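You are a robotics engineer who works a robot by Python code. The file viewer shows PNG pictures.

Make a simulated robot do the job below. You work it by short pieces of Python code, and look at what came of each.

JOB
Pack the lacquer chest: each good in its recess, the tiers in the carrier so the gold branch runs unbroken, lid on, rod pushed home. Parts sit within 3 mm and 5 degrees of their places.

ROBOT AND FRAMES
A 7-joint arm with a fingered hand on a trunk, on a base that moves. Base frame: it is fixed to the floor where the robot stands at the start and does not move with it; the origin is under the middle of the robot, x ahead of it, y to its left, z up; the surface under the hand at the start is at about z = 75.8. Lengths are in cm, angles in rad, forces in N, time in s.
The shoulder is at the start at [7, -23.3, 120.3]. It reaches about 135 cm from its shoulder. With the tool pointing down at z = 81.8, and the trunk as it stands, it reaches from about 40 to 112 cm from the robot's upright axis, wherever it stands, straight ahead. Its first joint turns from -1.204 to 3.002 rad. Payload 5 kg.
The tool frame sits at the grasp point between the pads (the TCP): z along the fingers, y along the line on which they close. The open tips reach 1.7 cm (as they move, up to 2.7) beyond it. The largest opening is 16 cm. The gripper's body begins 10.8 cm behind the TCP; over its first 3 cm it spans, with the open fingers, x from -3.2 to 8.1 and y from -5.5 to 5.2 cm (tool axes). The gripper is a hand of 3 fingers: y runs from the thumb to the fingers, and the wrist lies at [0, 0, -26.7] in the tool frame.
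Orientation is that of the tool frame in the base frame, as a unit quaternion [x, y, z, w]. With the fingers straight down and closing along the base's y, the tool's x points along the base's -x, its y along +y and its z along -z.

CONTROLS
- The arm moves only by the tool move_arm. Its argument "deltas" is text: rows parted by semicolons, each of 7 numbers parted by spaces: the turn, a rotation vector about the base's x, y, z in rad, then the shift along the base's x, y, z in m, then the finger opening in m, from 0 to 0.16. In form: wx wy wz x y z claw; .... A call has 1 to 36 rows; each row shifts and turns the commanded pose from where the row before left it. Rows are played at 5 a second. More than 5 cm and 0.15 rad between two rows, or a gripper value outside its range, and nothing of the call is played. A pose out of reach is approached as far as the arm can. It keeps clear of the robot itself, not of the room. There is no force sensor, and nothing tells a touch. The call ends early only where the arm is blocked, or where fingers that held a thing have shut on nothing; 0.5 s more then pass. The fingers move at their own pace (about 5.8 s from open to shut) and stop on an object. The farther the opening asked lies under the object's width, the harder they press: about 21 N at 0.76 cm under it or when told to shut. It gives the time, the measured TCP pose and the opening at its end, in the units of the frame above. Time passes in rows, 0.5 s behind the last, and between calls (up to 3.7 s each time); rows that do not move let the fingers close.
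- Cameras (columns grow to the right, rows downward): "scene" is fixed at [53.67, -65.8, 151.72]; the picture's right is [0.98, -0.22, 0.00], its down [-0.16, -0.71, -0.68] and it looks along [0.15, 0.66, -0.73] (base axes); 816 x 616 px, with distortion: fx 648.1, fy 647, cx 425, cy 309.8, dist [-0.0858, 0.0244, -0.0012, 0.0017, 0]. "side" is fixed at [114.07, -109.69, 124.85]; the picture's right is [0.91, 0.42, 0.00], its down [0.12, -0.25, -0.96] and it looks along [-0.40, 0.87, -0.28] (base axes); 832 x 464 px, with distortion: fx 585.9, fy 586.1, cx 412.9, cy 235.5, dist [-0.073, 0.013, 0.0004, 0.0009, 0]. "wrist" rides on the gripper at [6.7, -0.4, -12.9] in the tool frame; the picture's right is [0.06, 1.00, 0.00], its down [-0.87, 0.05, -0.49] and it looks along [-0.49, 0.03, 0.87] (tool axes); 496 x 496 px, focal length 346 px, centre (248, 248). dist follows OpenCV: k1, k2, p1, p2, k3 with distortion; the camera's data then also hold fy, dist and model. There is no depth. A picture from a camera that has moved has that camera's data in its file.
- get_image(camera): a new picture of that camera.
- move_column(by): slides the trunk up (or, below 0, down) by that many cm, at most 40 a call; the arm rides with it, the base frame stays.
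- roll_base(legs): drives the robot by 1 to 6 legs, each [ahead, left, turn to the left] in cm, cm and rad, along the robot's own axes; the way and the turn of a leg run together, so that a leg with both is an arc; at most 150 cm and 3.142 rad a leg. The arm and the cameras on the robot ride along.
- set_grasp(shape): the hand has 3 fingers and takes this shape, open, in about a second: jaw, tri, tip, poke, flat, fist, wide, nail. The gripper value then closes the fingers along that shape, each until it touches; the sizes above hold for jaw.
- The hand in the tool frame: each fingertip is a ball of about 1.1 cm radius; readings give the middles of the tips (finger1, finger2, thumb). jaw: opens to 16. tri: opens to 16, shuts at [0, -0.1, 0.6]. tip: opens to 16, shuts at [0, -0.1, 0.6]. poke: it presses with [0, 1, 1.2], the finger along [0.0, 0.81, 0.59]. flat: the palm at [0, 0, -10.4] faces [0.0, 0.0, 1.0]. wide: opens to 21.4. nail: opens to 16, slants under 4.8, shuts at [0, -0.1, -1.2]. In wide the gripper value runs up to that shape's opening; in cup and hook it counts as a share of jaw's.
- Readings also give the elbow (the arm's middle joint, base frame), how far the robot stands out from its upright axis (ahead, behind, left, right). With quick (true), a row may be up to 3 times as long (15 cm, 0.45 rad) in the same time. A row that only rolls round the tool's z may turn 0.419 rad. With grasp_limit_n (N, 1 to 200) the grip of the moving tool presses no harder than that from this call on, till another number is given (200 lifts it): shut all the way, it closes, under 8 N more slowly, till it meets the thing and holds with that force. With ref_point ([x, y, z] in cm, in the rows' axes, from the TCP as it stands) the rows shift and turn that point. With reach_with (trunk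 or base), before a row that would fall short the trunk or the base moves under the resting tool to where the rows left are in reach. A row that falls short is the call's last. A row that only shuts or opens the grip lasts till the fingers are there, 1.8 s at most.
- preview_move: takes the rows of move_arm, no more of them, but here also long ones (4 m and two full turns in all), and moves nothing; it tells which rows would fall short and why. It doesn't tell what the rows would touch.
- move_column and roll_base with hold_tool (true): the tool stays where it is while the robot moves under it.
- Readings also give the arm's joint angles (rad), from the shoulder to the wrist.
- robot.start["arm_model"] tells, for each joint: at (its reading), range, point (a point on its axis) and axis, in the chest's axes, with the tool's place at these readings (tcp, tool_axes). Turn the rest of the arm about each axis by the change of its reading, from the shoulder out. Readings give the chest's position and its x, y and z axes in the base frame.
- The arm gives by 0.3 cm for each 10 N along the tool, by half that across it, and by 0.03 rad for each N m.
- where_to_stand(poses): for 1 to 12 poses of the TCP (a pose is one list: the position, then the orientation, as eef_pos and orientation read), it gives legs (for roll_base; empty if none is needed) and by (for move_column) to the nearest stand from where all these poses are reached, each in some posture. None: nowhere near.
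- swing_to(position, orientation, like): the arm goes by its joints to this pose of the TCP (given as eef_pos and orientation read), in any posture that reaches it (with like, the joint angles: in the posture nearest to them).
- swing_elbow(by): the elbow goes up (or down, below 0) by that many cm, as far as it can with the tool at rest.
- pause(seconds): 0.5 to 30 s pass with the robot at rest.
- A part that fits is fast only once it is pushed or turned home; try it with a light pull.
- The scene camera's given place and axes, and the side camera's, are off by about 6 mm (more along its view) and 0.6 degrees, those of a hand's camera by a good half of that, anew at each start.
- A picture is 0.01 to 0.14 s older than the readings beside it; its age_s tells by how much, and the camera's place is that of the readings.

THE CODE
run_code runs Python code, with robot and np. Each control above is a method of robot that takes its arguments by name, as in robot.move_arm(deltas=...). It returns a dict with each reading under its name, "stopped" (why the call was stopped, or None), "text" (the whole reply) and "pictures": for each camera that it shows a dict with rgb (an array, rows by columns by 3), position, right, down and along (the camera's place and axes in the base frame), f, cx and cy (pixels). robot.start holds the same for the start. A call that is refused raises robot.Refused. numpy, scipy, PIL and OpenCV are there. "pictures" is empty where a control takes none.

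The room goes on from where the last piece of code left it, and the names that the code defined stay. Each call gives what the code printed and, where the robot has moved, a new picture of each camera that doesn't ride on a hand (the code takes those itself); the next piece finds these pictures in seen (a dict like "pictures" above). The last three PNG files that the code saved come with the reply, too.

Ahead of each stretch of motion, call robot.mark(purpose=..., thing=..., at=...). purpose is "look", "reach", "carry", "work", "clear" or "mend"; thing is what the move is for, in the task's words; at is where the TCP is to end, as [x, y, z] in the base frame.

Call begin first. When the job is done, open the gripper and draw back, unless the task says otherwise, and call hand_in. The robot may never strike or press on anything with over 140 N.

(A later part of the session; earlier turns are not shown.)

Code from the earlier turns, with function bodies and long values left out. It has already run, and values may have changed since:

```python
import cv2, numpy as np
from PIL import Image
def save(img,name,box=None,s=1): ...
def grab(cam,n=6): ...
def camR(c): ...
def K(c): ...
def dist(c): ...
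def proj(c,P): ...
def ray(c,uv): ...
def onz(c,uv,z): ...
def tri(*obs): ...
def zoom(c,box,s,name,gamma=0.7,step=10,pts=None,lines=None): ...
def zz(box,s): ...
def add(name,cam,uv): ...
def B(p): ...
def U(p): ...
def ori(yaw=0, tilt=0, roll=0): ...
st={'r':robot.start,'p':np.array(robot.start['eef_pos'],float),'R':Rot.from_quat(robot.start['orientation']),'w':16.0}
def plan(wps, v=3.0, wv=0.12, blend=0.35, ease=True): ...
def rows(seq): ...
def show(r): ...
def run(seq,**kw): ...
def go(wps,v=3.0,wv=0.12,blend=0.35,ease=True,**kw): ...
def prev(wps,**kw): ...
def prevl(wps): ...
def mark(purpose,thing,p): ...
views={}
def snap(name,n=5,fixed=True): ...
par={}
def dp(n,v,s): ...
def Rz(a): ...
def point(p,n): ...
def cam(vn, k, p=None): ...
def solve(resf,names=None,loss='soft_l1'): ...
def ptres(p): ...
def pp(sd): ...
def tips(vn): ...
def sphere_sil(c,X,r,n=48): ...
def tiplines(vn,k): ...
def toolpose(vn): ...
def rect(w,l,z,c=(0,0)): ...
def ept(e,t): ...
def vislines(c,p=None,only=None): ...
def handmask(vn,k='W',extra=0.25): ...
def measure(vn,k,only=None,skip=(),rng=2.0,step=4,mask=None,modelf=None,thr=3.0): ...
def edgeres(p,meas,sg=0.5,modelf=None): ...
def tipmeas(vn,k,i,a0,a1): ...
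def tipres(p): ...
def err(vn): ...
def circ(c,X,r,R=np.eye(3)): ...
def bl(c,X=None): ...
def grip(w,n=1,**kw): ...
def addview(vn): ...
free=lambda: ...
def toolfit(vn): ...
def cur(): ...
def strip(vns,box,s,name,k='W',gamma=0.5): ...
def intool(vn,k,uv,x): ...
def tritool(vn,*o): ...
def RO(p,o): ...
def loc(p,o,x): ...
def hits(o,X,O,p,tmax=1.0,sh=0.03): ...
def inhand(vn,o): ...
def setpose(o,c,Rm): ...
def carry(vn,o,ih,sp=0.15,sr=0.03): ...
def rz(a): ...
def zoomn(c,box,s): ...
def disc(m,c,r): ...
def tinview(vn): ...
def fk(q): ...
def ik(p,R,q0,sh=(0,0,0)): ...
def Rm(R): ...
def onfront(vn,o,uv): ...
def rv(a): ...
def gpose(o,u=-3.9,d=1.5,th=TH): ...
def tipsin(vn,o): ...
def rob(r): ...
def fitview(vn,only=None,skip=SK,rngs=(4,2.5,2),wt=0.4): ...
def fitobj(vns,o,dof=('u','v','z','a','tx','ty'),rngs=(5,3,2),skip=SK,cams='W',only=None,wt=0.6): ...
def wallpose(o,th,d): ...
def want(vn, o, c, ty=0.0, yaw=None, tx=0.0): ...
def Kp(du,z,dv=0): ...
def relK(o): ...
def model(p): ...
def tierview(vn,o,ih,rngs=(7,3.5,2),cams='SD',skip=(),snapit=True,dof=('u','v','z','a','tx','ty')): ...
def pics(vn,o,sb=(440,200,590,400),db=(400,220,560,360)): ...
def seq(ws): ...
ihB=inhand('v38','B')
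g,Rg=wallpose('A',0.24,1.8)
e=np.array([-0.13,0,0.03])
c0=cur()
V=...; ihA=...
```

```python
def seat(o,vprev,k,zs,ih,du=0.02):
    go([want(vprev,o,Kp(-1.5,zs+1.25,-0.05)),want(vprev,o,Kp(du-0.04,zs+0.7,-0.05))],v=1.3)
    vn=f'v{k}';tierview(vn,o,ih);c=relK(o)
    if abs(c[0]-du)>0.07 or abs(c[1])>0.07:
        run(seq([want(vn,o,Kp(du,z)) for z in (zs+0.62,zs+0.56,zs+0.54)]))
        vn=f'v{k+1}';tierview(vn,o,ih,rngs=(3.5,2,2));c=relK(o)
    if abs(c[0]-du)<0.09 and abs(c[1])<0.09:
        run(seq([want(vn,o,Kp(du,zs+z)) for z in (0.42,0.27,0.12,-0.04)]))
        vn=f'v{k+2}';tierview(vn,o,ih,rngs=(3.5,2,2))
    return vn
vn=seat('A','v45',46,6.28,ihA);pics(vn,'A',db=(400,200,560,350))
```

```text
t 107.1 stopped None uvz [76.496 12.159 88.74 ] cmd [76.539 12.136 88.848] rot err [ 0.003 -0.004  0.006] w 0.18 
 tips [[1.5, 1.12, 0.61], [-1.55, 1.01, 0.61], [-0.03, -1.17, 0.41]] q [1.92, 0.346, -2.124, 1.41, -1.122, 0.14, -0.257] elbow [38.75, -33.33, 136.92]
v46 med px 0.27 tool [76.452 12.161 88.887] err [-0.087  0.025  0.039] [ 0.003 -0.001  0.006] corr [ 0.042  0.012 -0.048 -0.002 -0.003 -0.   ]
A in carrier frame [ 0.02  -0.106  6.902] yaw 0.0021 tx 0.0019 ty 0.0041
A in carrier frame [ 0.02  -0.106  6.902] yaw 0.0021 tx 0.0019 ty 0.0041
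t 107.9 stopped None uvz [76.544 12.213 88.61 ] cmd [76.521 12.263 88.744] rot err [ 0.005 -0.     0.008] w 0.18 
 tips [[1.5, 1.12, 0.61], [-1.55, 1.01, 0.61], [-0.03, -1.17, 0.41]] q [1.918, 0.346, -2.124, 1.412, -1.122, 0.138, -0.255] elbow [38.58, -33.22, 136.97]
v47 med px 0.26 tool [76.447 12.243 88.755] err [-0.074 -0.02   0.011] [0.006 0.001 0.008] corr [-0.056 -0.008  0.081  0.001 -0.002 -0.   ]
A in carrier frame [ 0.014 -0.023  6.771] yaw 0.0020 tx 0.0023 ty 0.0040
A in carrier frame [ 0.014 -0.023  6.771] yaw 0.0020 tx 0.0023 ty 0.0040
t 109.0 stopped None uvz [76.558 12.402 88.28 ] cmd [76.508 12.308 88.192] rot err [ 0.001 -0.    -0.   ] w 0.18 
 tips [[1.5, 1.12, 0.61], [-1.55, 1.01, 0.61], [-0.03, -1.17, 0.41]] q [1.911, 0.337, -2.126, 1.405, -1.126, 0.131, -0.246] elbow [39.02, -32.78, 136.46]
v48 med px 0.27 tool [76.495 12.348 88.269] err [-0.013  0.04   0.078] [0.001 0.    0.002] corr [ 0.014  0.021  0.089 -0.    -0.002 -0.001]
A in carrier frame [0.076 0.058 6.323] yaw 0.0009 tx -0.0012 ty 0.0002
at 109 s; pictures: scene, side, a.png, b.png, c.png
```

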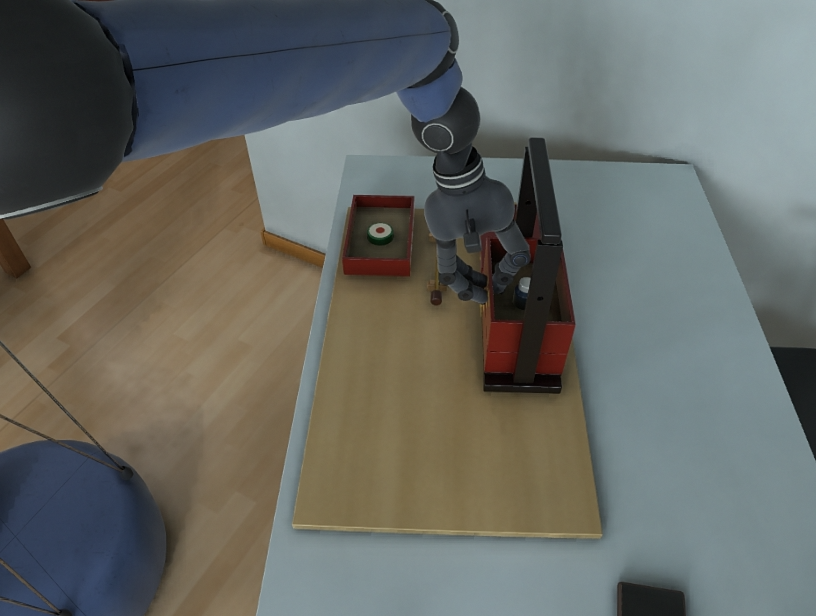

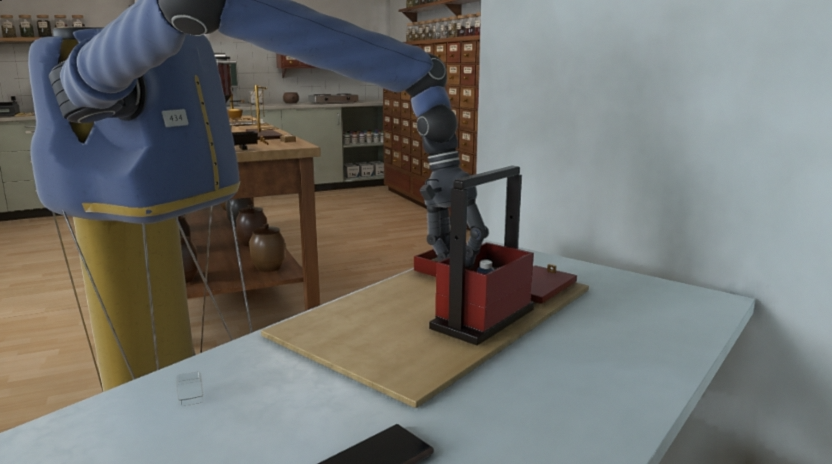

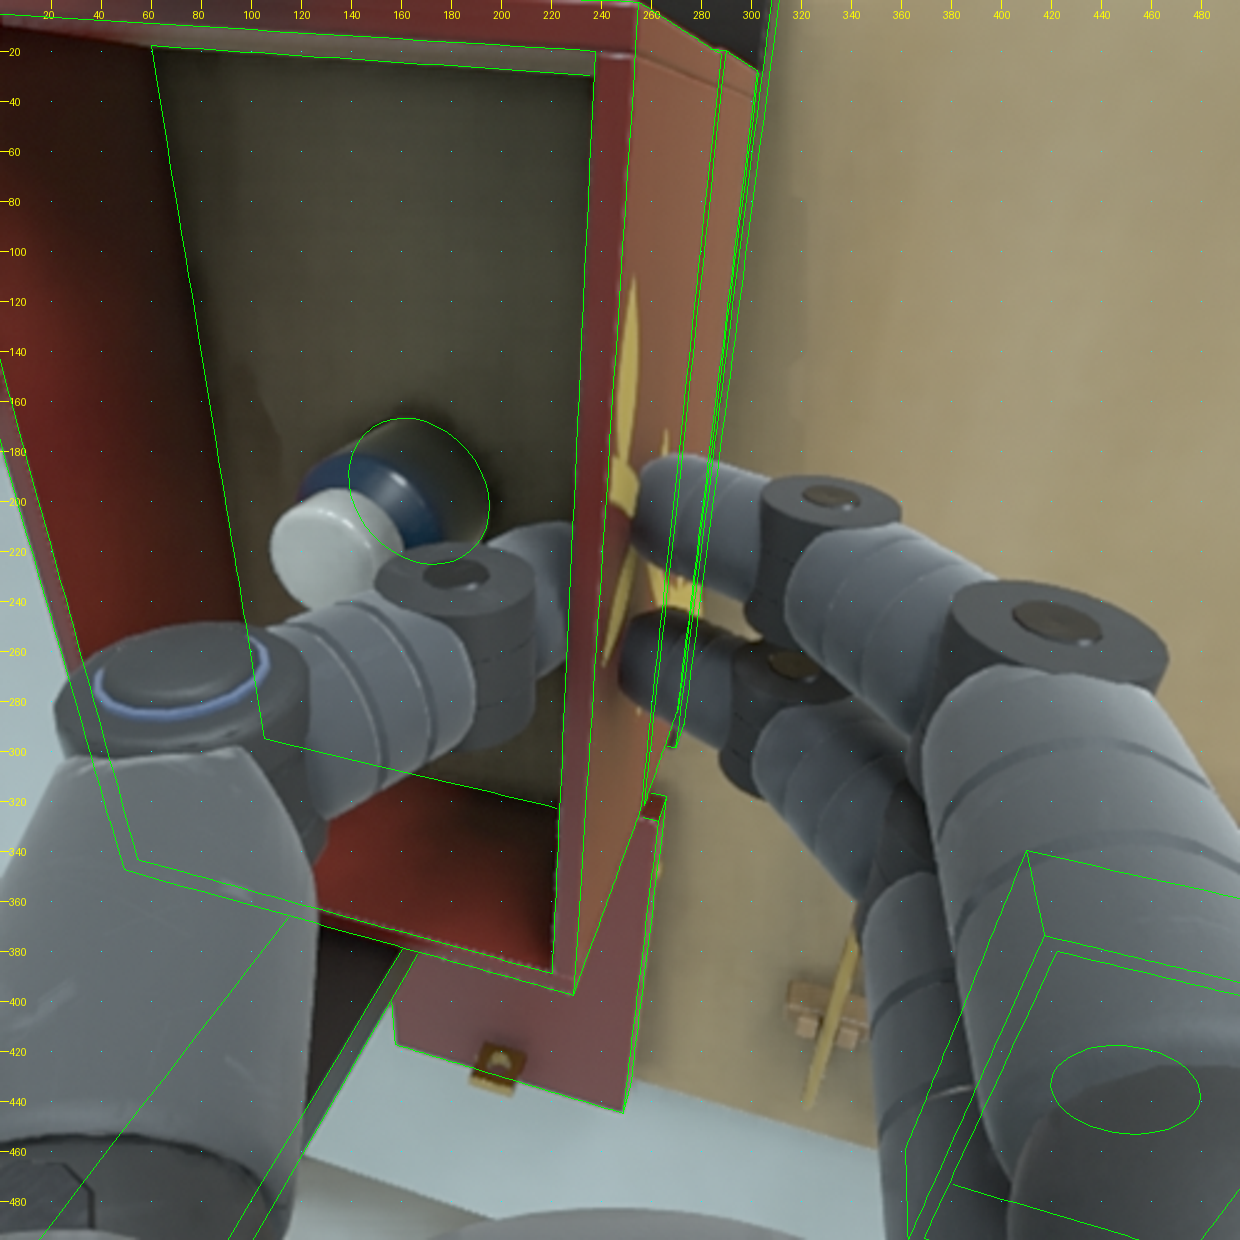

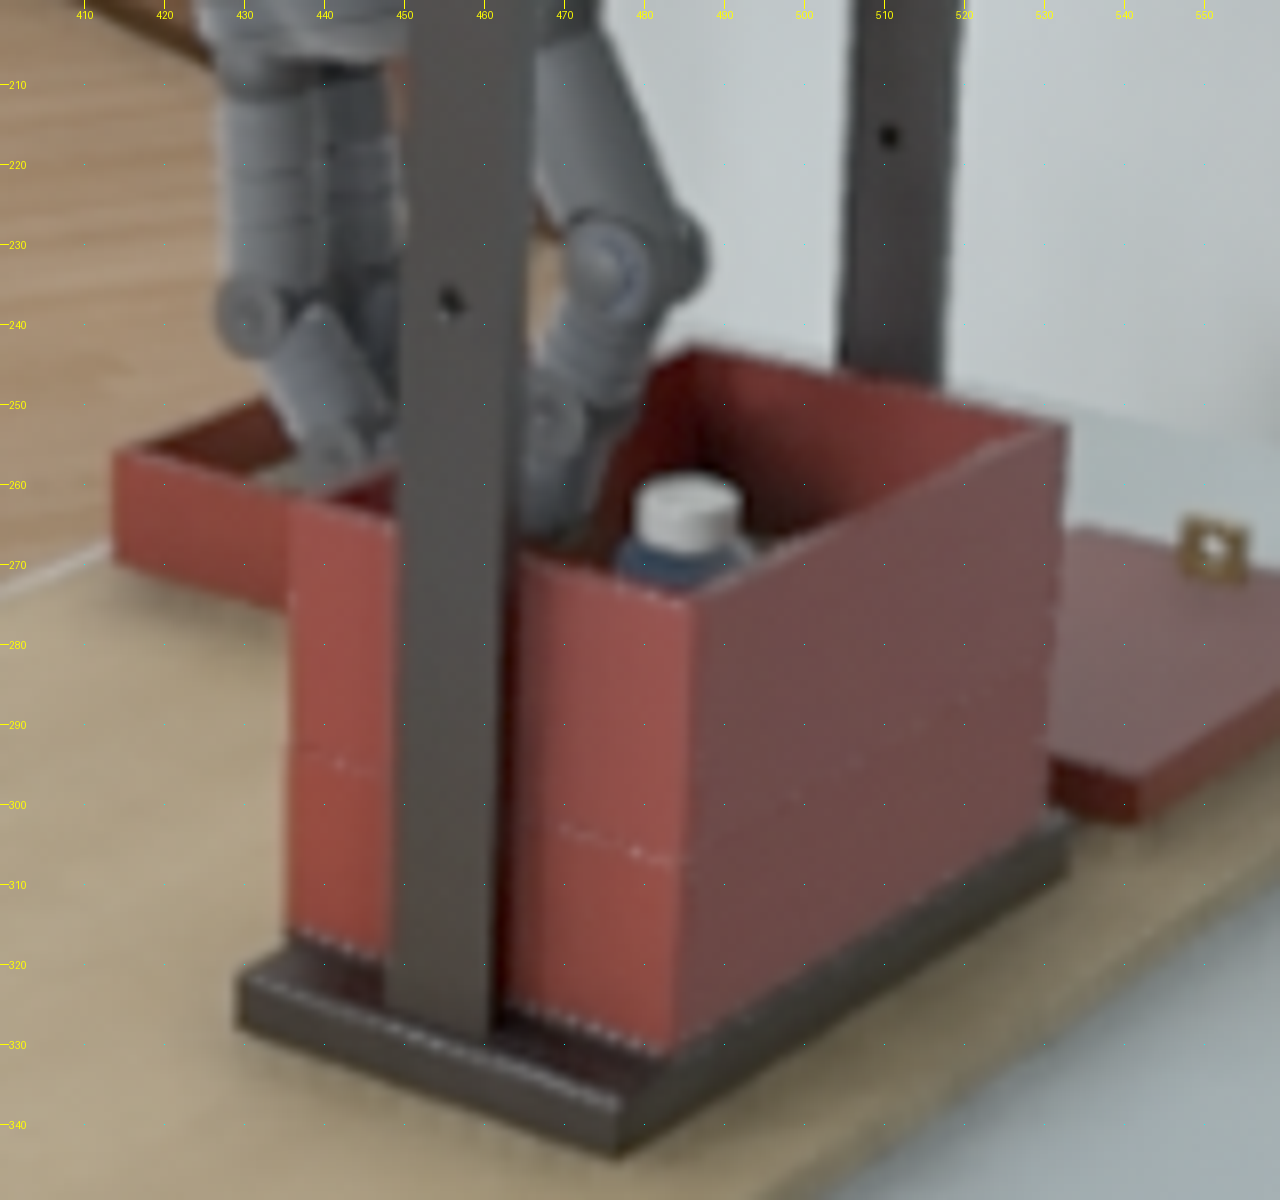

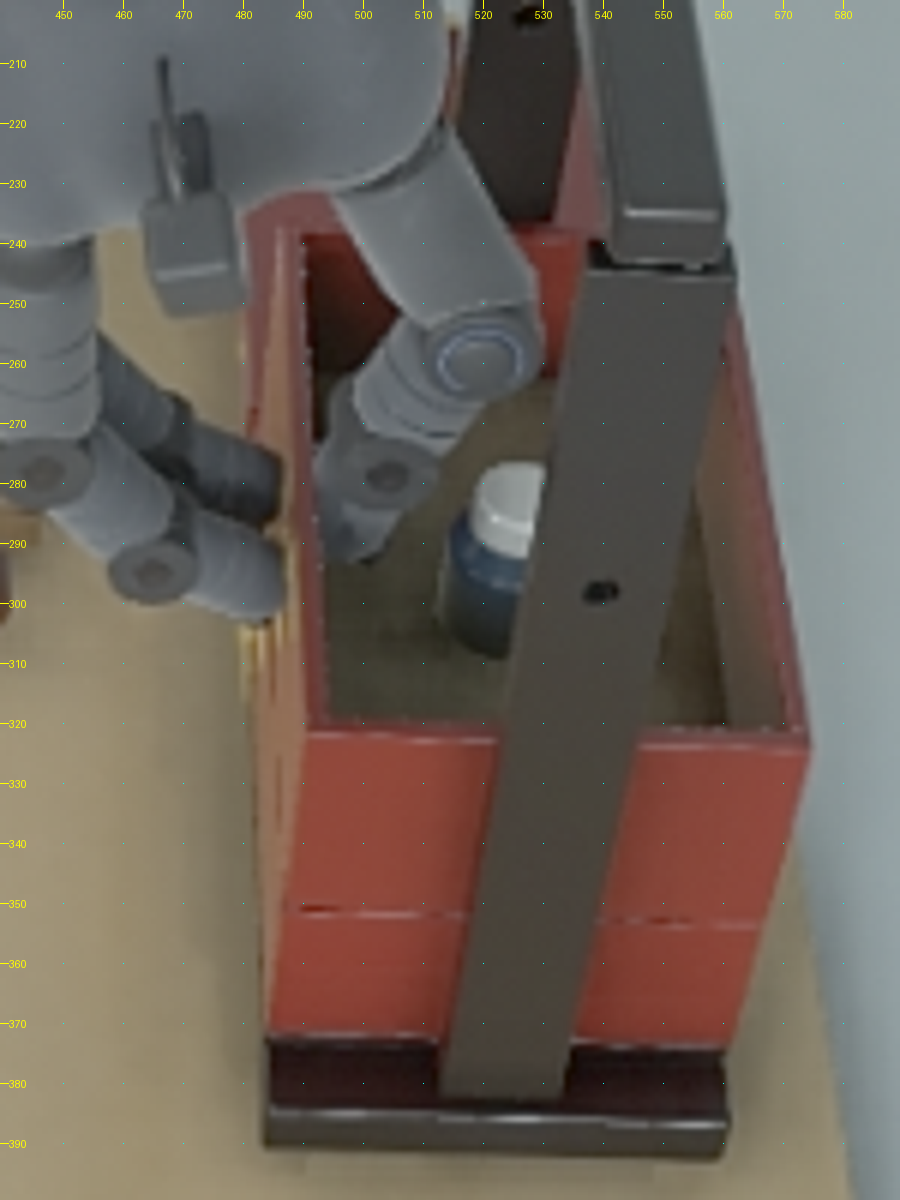

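```python
mark('clear','middle tier (with the bottle)',(72,13.5,92.5))
c0=cur()+[-0.07,-0.04,-0.02]
run([(B(c0),st['R'],0),(B(c0),st['R'],0),(B(c0),st['R'],1.6)])
V=tierview('v49','A',ihA,rngs=(3.5,2,2))
g,Rg=wallpose('C',0.22,1.15);e=np.array([-0.08,0,-0.05])
go([(cur()+[-0.9,0,4.0],None,2.0),((72,13.5,93.2),None,2.2)],v=2,ease=False)
mark('reach','top tier (with the tin)',g)
go([(g-e+[-0.2,-0.5,7],Rg,2.4),(g-e,Rg,2.0)],v=2.8,blend=0.45)
V=tierview('v50','C',None,rngs=(3.5,2,2),dof=('u','v','a'));print(g,tipsin('v50','C'))
zoom(V['W'],(0,0,496,496),2,'a.png',step=20,lines=vislines(cam('v50','W'),only='ABCKPL'))
```

```text
t 110.5 stopped None uvz [76.461 12.336 88.21 ] cmd [76.438 12.268 88.172] rot err [ 0.001 -0.    -0.   ] w 1.64 
 tips [[1.59, 1.78, 0.54], [-1.59, 1.82, 0.55], [-0.04, -2.01, 0.45]] q [1.909, 0.34, -2.126, 1.408, -1.124, 0.129, -0.244] elbow [39.1, -33.07, 136.36]
v49 med px 0.33 tool [76.409 12.26  88.121] err [-0.029 -0.008 -0.05 ] [0.002 0.    0.003] corr [ 0.039  0.068 -0.007 -0.001 -0.001 -0.001]
A in carrier frame [0.033 0.012 6.352] yaw 0.0009 tx -0.0011 ty 0.0012
t 111.8 stopped None uvz [72.044 13.446 93.23 ] cmd [72.  13.5 93.2] rot err [ 0.001 -0.003  0.002] w 2.03 
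 tips [[1.5, 2.13, 0.69], [-1.51, 2.08, 0.56], [0.04, -2.26, 0.5]] q [1.979, 0.354, -2.086, 1.527, -1.18, 0.134, -0.162] elbow [37.4, -33.66, 140.07]
t 115.2 stopped None uvz [54.288 33.295 80.45 ] cmd [54.246 33.202 80.442] rot err [ 0.003  0.    -0.   ] w 2.02 
 tips [[1.5, 2.13, 0.69], [-1.51, 2.08, 0.56], [0.04, -2.26, 0.5]] q [1.817, 0.054, -2.021, 1.574, -1.176, 0.023, 0.201] elbow [42.4, -16.92, 132.45]
v50 med px 0.19 tool [54.198 33.197 80.458] err [-0.048 -0.005  0.017] [0.006 0.001 0.   ] corr [-0.054  0.044  0.047  0.002 -0.001 -0.001]
C in carrier frame [-22.508  20.646   0.   ] yaw 0.0013 tx 0.0000 ty 0.0000
[54.166 33.202 80.392] [[-7.272 -1.539 -1.727]
 [-7.25   1.471 -1.571]
 [-3.027 -0.087 -0.58 ]]
at 115 s; pictures: scene, side, a.png
```

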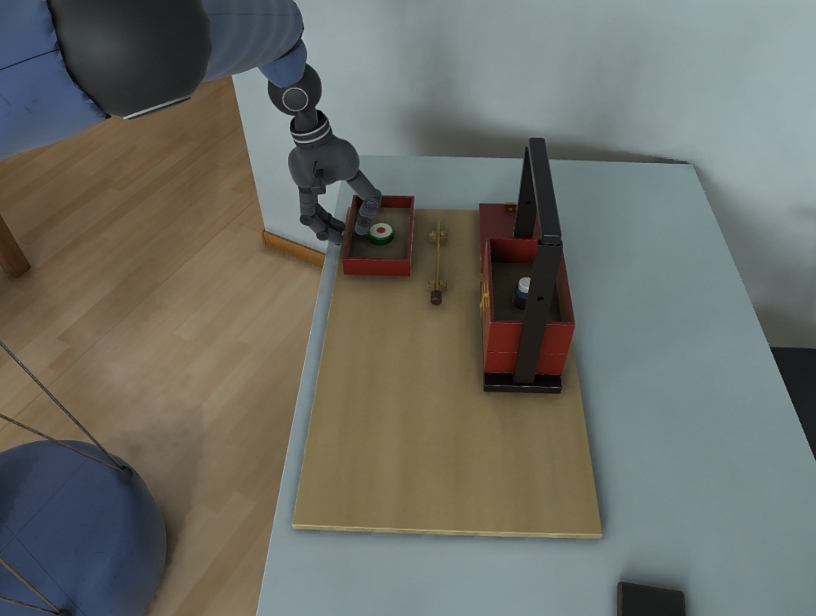

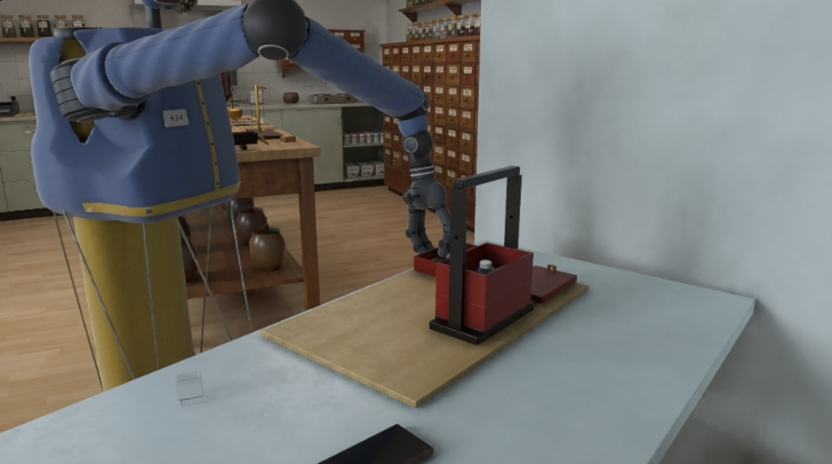

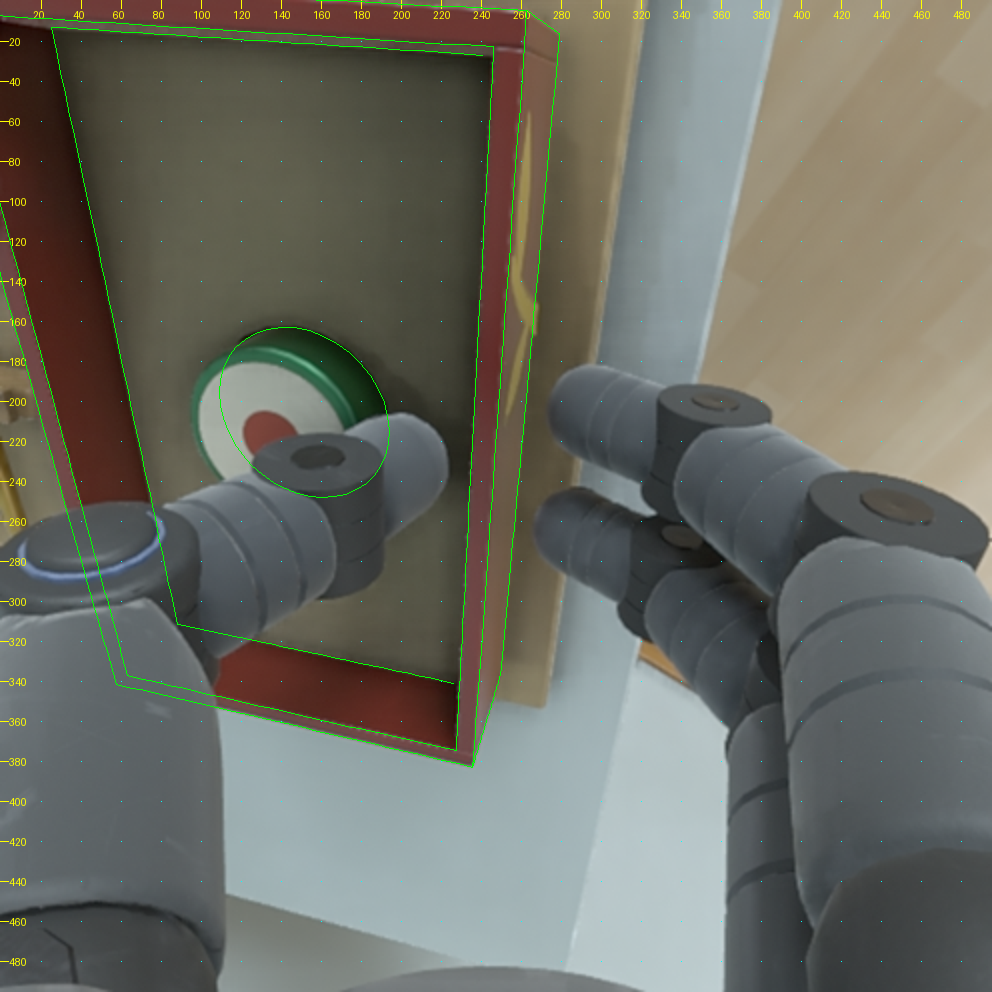

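```python
c0=cur()+[-0.03,0,-0.1]
run([(B(c0),st['R'],1.5),(B(c0),st['R'],0),(B(c0),st['R'],0)])
ihC=inhand('v50','C')
mark('carry','top tier (with the tin)',(76.4,12.3,92.7))
go([(cur()+[0,0,1.5],None,0)],v=0.6,ease=False)
V=tierview('v51','C',ihC,rngs=(8,5,3,2));ihC=inhand('v51','C')
if par['Cz']>1.0 and abs(par['Cty'])<0.1 and not st['r']['stopped']:
    go([want('v51','C',[60,31.5,par['z0']+8]),want('v51','C',Kp(-16,14.2)),want('v51','C',Kp(-8,14))],v=2.3,wv=0.05,blend=0.45)
    V=tierview('v52','C',ihC,rngs=(8,4,2));ihC=inhand('v52','C')
vn=list(views)[-1]
def barclear(w):
    p,R=w[0],Rm(w[1]);return np.array([(Kp(-par['BW']/2,par['Ph']+h)-p)@R for h in(0,par['BH'])])
print(barclear(want(vn,'C',Kp(0,13))))
zoom(V['W'],(0,0,496,496),2,'a.png',step=20,lines=vislines(cam(vn,'W'),only='ABCKPL'))
zoom(V['D'],(380,130,560,350),6,'b.png',gamma=0.6)
```

```text
t 116.8 stopped None uvz [54.254 33.265 80.33 ] cmd [54.216 33.202 80.342] rot err [0.005 0.003 0.   ] w 1.0 
 tips [[1.51, 1.24, 0.5], [-1.47, 1.16, 0.37], [-0.02, -1.12, 0.12]] q [1.817, 0.054, -2.019, 1.576, -1.176, 0.024, 0.201] elbow [42.54, -17.21, 132.56]
t 117.8 stopped None uvz [54.264 33.309 81.64 ] cmd [54.216 33.202 81.842] rot err [0.005 0.003 0.   ] w 0.85 
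 tips [[1.51, 1.24, 0.5], [-1.51, 1.16, 0.52], [0.04, -1.11, 0.28]] q [1.831, 0.058, -2.009, 1.58, -1.189, 0.038, 0.201] elbow [42.15, -16.88, 133.27]
v51 med px 0.23 tool [54.15  33.173 81.899] err [-0.066 -0.029  0.058] [ 0.003  0.005 -0.001] corr [-0.084 -0.05  -0.085 -0.002 -0.002 -0.001]
C in carrier frame [-22.712  20.782   1.282] yaw 0.0076 tx 0.0053 ty 0.0170
t 121.8 stopped None uvz [68.637 12.397 94.17 ] cmd [68.617 12.303 94.472] rot err [0.003 0.007 0.005] w 0.79 
 tips [[1.46, 1.16, 0.46], [-1.51, 1.16, 0.52], [0.04, -1.11, 0.28]] q [1.998, 0.389, -2.058, 1.607, -1.216, 0.145, -0.119] elbow [36.79, -35.47, 140.79]
v52 med px 0.24 tool [68.635 12.399 94.205] err [ 0.018  0.095 -0.267] [0.002 0.005 0.003] corr [-0.007 -0.069 -0.01  -0.    -0.001 -0.001]
C in carrier frame [-7.93   0.196 13.621] yaw 0.0140 tx 0.0032 ty 0.0076
[[ -0.239  -6.729  -9.42 ]
 [ -0.228  -7.065 -10.764]]
at 122 s; pictures: scene, side, a.png, b.png
```

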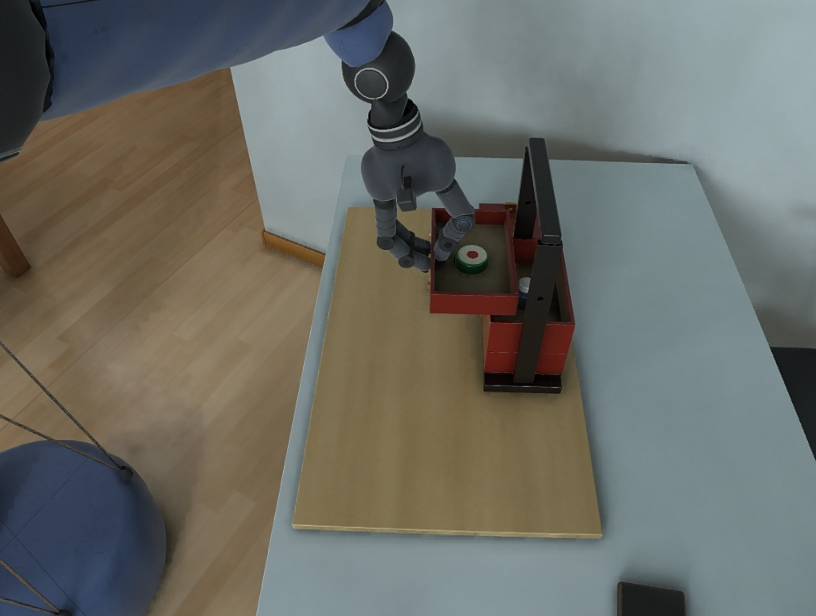

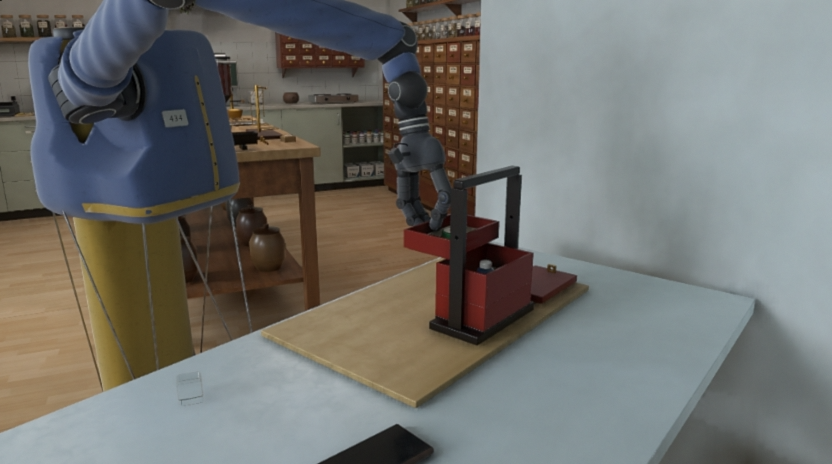

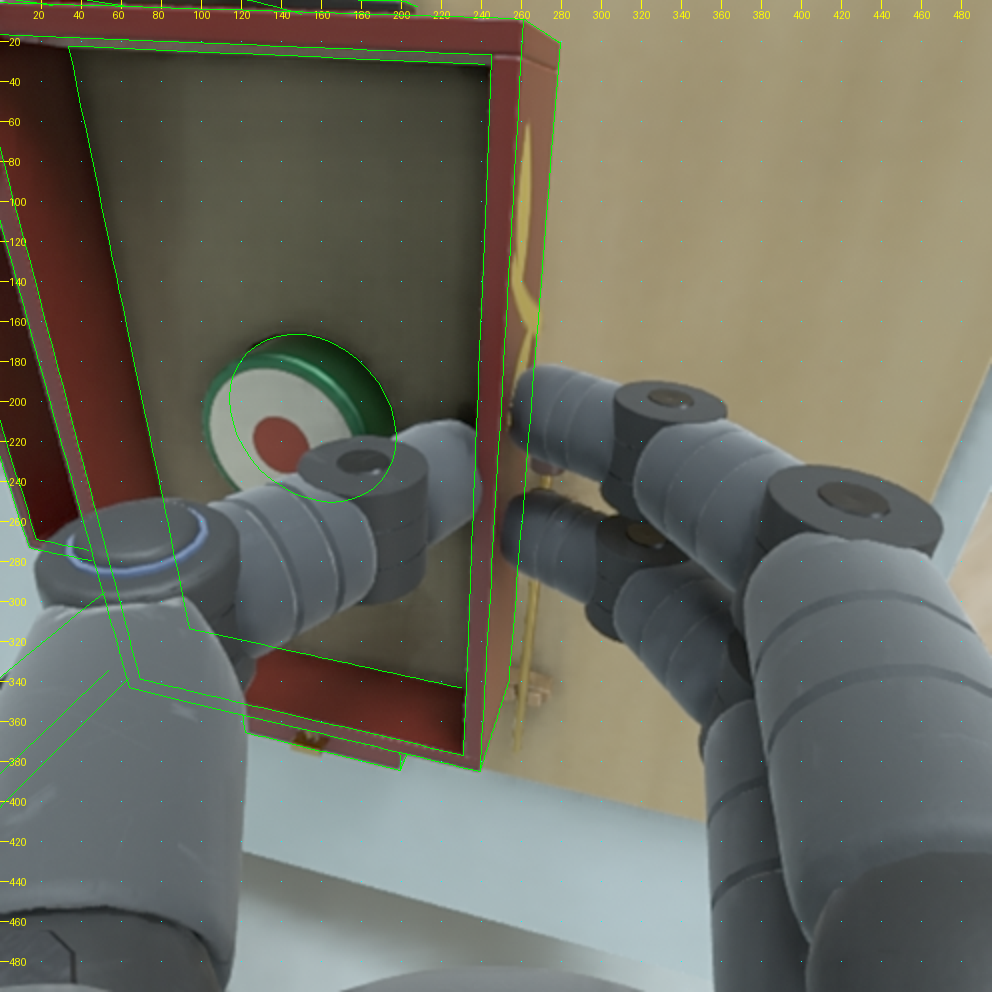

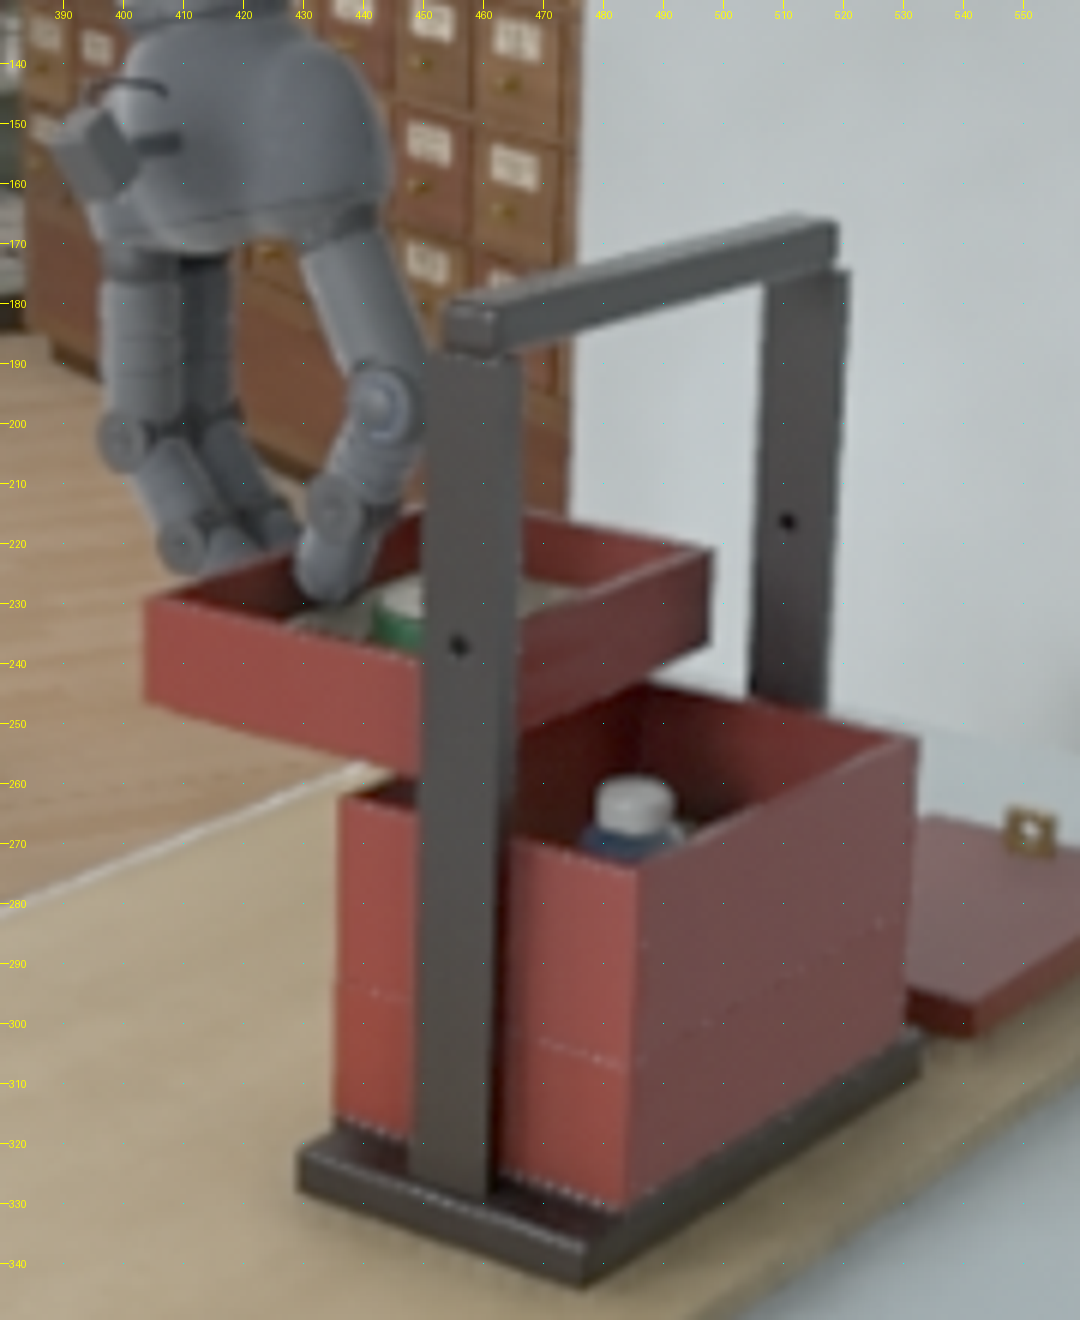

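```python
def seat(o,vprev,k,zs,ih,du=0.02):
    go([want(vprev,o,Kp(-7,zs+1.35,0)),want(vprev,o,Kp(-1.5,zs+1.15,-0.03)),want(vprev,o,Kp(du,zs+0.7,-0.03))],v=1.3)
    vn=f'v{k}';tierview(vn,o,ih);c=relK(o);ih=inhand(vn,o)
    if abs(c[0]-du)>0.07 or abs(c[1])>0.07 or abs(par[o+'a']-par['Ka'])>0.006:
        run(seq([want(vn,o,Kp(du,z)) for z in (zs+0.62,zs+0.56,zs+0.54)]))
        vn=f'v{k+1}';tierview(vn,o,ih,rngs=(3.5,2,2));c=relK(o)
    if abs(c[0]-du)<0.09 and abs(c[1])<0.09:
        run(seq([want(vn,o,Kp(du,zs+z)) for z in (0.42,0.27,0.12,-0.04)]))
        vn=f'v{k+2}';tierview(vn,o,ih,rngs=(3.5,2,2))
    return vn
vn=seat('C','v52',53,12.3,ihC);pics(vn,'C',db=(400,130,560,300))
```

```text
t 124.1 stopped None uvz [76.505 12.162 93.82 ] cmd [76.535 12.066 93.811] rot err [0.003 0.002 0.005] w 0.75 
 tips [[1.46, 1.16, 0.46], [-1.51, 1.16, 0.52], [0.04, -1.11, 0.28]] q [1.963, 0.339, -2.096, 1.391, -1.192, 0.188, -0.253] elbow [38.19, -33.1, 139.29]
v53 med px 0.29 tool [76.468 12.123 93.794] err [-0.068  0.057 -0.017] [0.003 0.004 0.005] corr [ 0.073 -0.02  -0.008  0.001 -0.002 -0.001]
C in carrier frame [-0.02  -0.138 13.319] yaw -0.0012 tx -0.0189 ty -0.0133
C in carrier frame [-0.02  -0.138 13.319] yaw -0.0012 tx -0.0189 ty -0.0133
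t 124.9 stopped None uvz [76.648 12.249 93.35 ] cmd [76.622 12.133 93.402] rot err [0.003 0.002 0.003] w 0.75 
 tips [[1.46, 1.16, 0.46], [-1.51, 1.16, 0.52], [0.04, -1.11, 0.28]] q [1.953, 0.346, -2.091, 1.382, -1.183, 0.199, -0.26] elbow [38.21, -33.4, 138.86]
v54 med px 0.30 tool [76.624 12.243 93.476] err [0.002 0.11  0.074] [0.003 0.003 0.005] corr [ 0.087  0.078 -0.024 -0.    -0.001  0.   ]
C in carrier frame [ 0.089  0.047 12.949] yaw -0.0012 tx -0.0009 ty -0.0006
C in carrier frame [ 0.089  0.047 12.949] yaw -0.0012 tx -0.0009 ty -0.0006
t 126.0 stopped None uvz [76.619 12.283 92.88 ] cmd [76.555 12.077 92.716] rot err [0.001 0.    0.001] w 0.76 
 tips [[1.46, 1.16, 0.46], [-1.51, 1.16, 0.52], [0.04, -1.11, 0.28]] q [1.946, 0.349, -2.091, 1.384, -1.178, 0.192, -0.26] elbow [38.42, -33.44, 138.7]
v55 med px 0.37 tool [76.57  12.119 92.959] err [0.015 0.042 0.243] [0.001 0.001 0.003] corr [ 0.075  0.03  -0.029 -0.001 -0.002 -0.001]
C in carrier frame [ 0.047 -0.09  12.459] yaw 0.0026 tx -0.0130 ty -0.0034
at 126 s; pictures: scene, side, a.png, b.png, c.png
```

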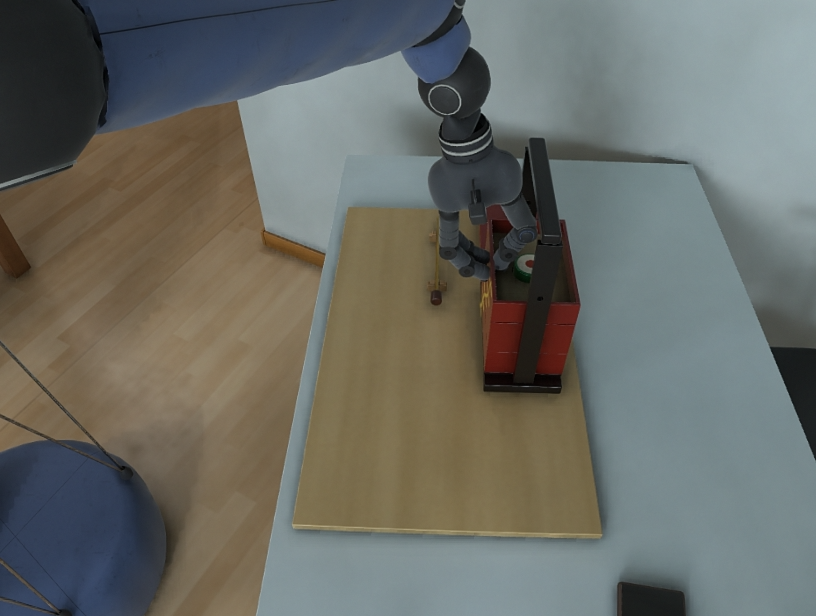

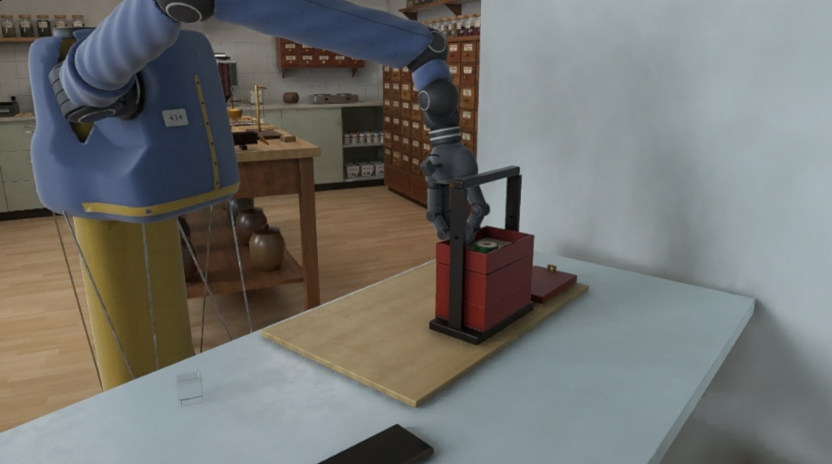

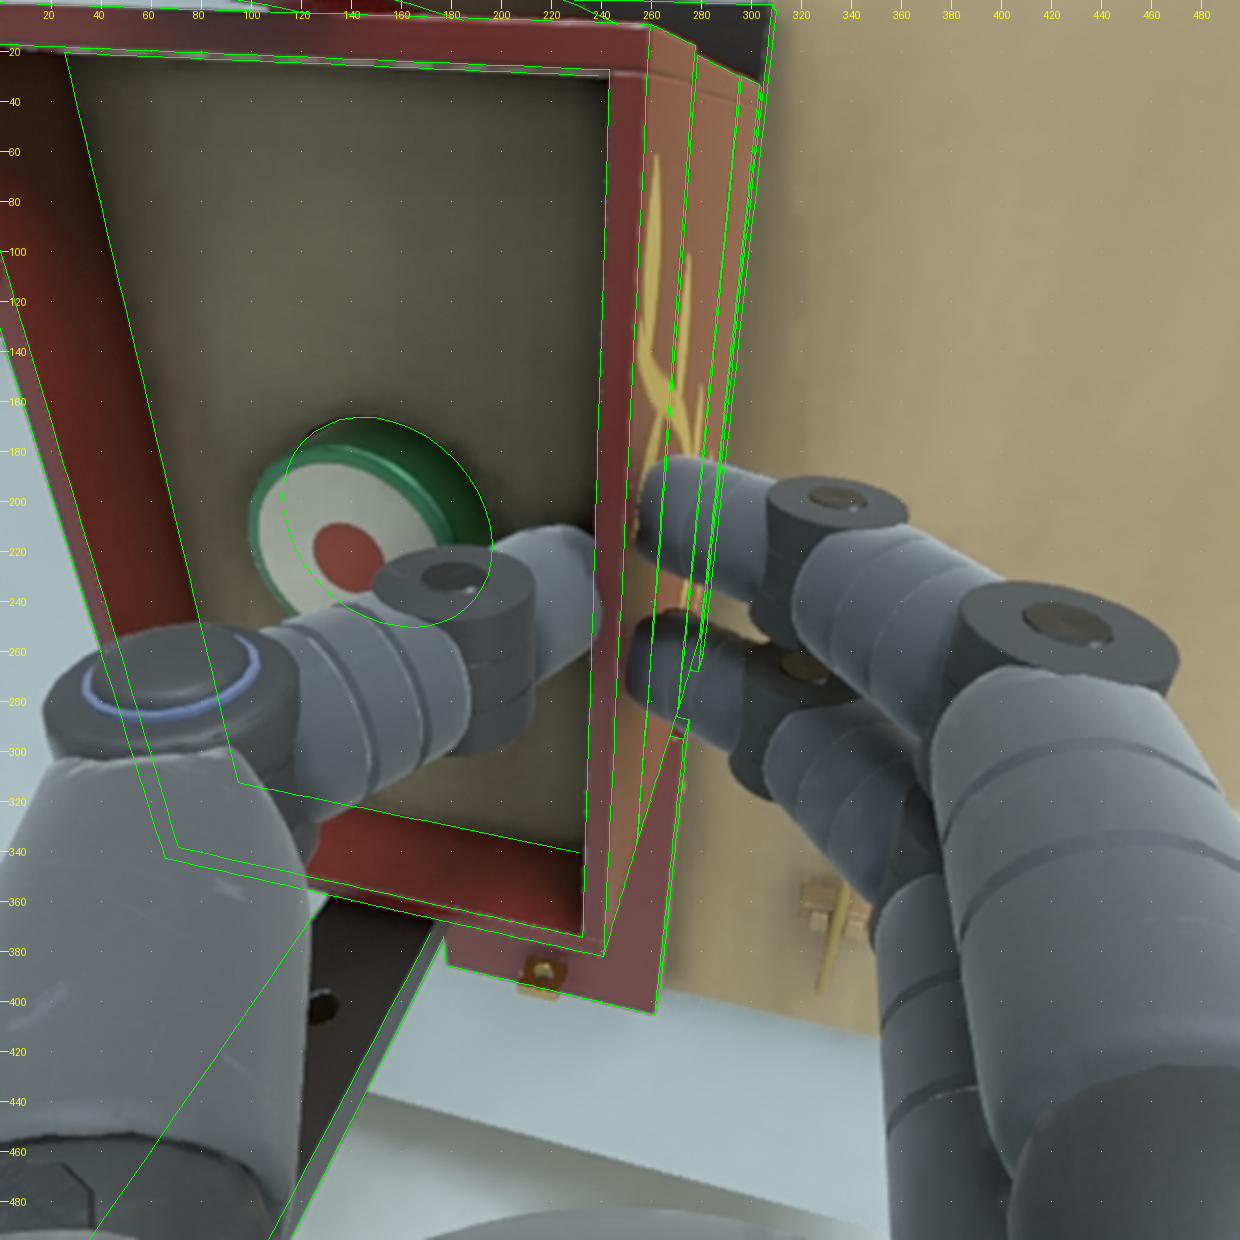

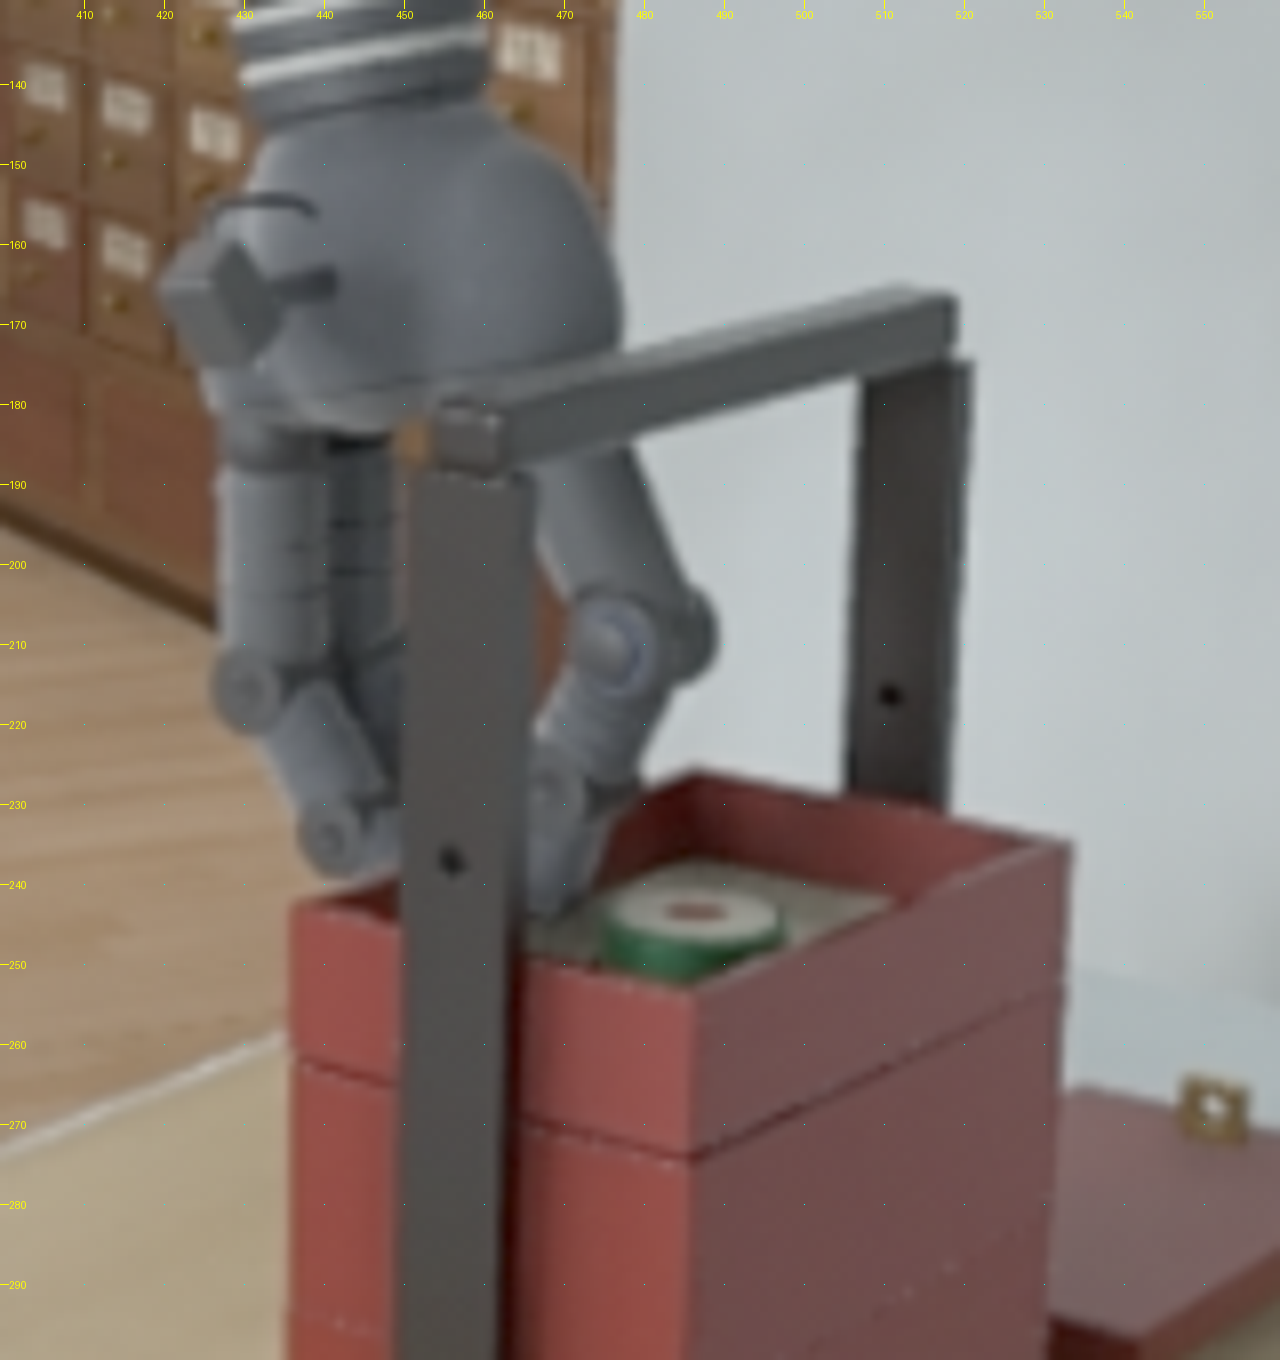

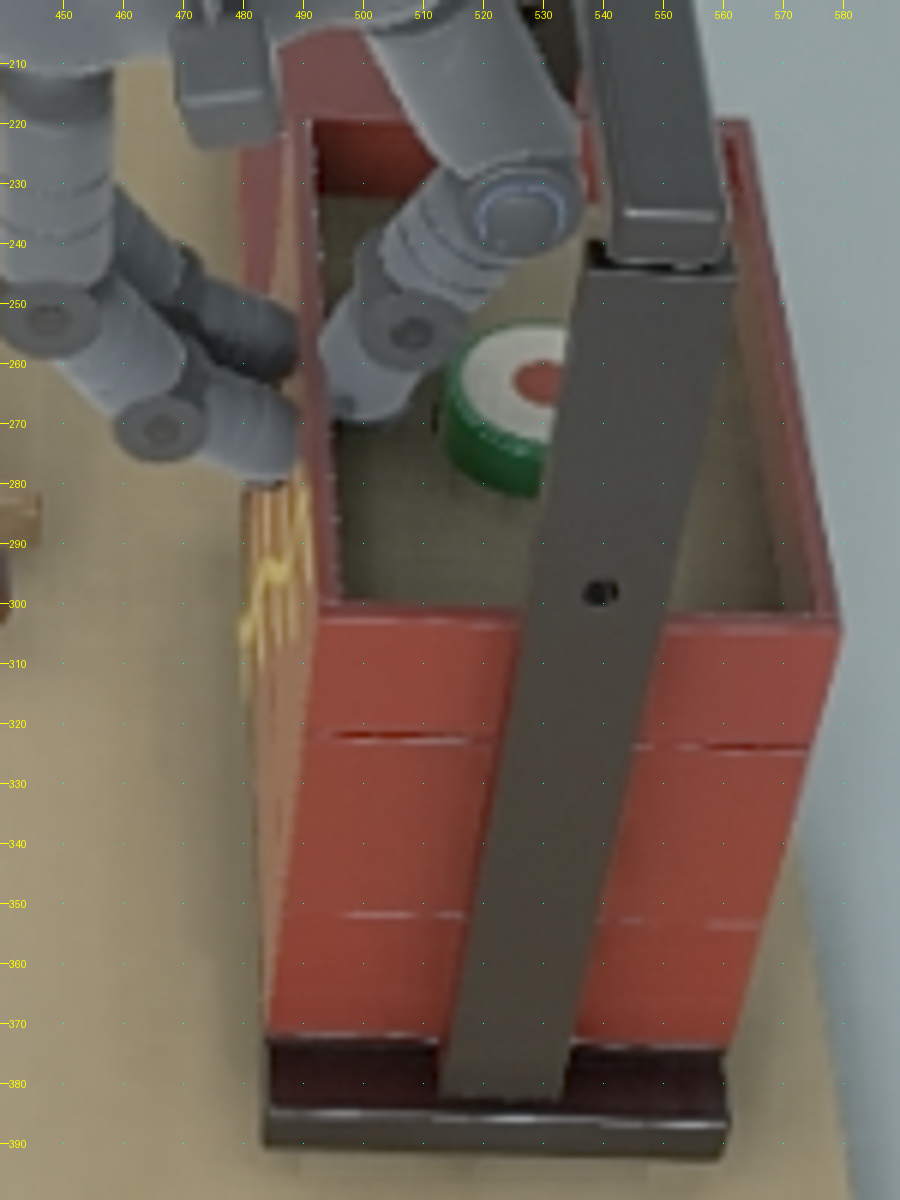

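```python
ihC=inhand('v55','C');c0=cur();Rn=rv([0.008,0,-0.002])*st['R']
run([(B(c0+d),Rn,0) for d in ([-0.01,0.09,0.02],[-0.02,0.15,0],[-0.02,0.15,-0.08])])
V=tierview('v56','C',ihC,rngs=(3.5,2,2));pics('v56','C',db=(400,130,560,300))
```

```text
t 126.9 stopped None uvz [76.51  12.266 92.86 ] cmd [76.535 12.227 92.636] rot err [0.003 0.003 0.002] w 0.76 
 tips [[1.46, 1.16, 0.46], [-1.51, 1.16, 0.52], [0.04, -1.17, 0.34]] q [1.944, 0.353, -2.086, 1.386, -1.173, 0.194, -0.26] elbow [38.13, -33.77, 138.06]
v56 med px 0.32 tool [76.502 12.152 92.822] err [-0.033 -0.075  0.187] [0.003 0.004 0.004] corr [-0.017  0.134  0.053  0.001 -0.004  0.001]
C in carrier frame [ 0.026 -0.027 12.408] yaw 0.0026 tx -0.0006 ty -0.0166
at 127 s; pictures: scene, side, a.png, b.png, c.png
```

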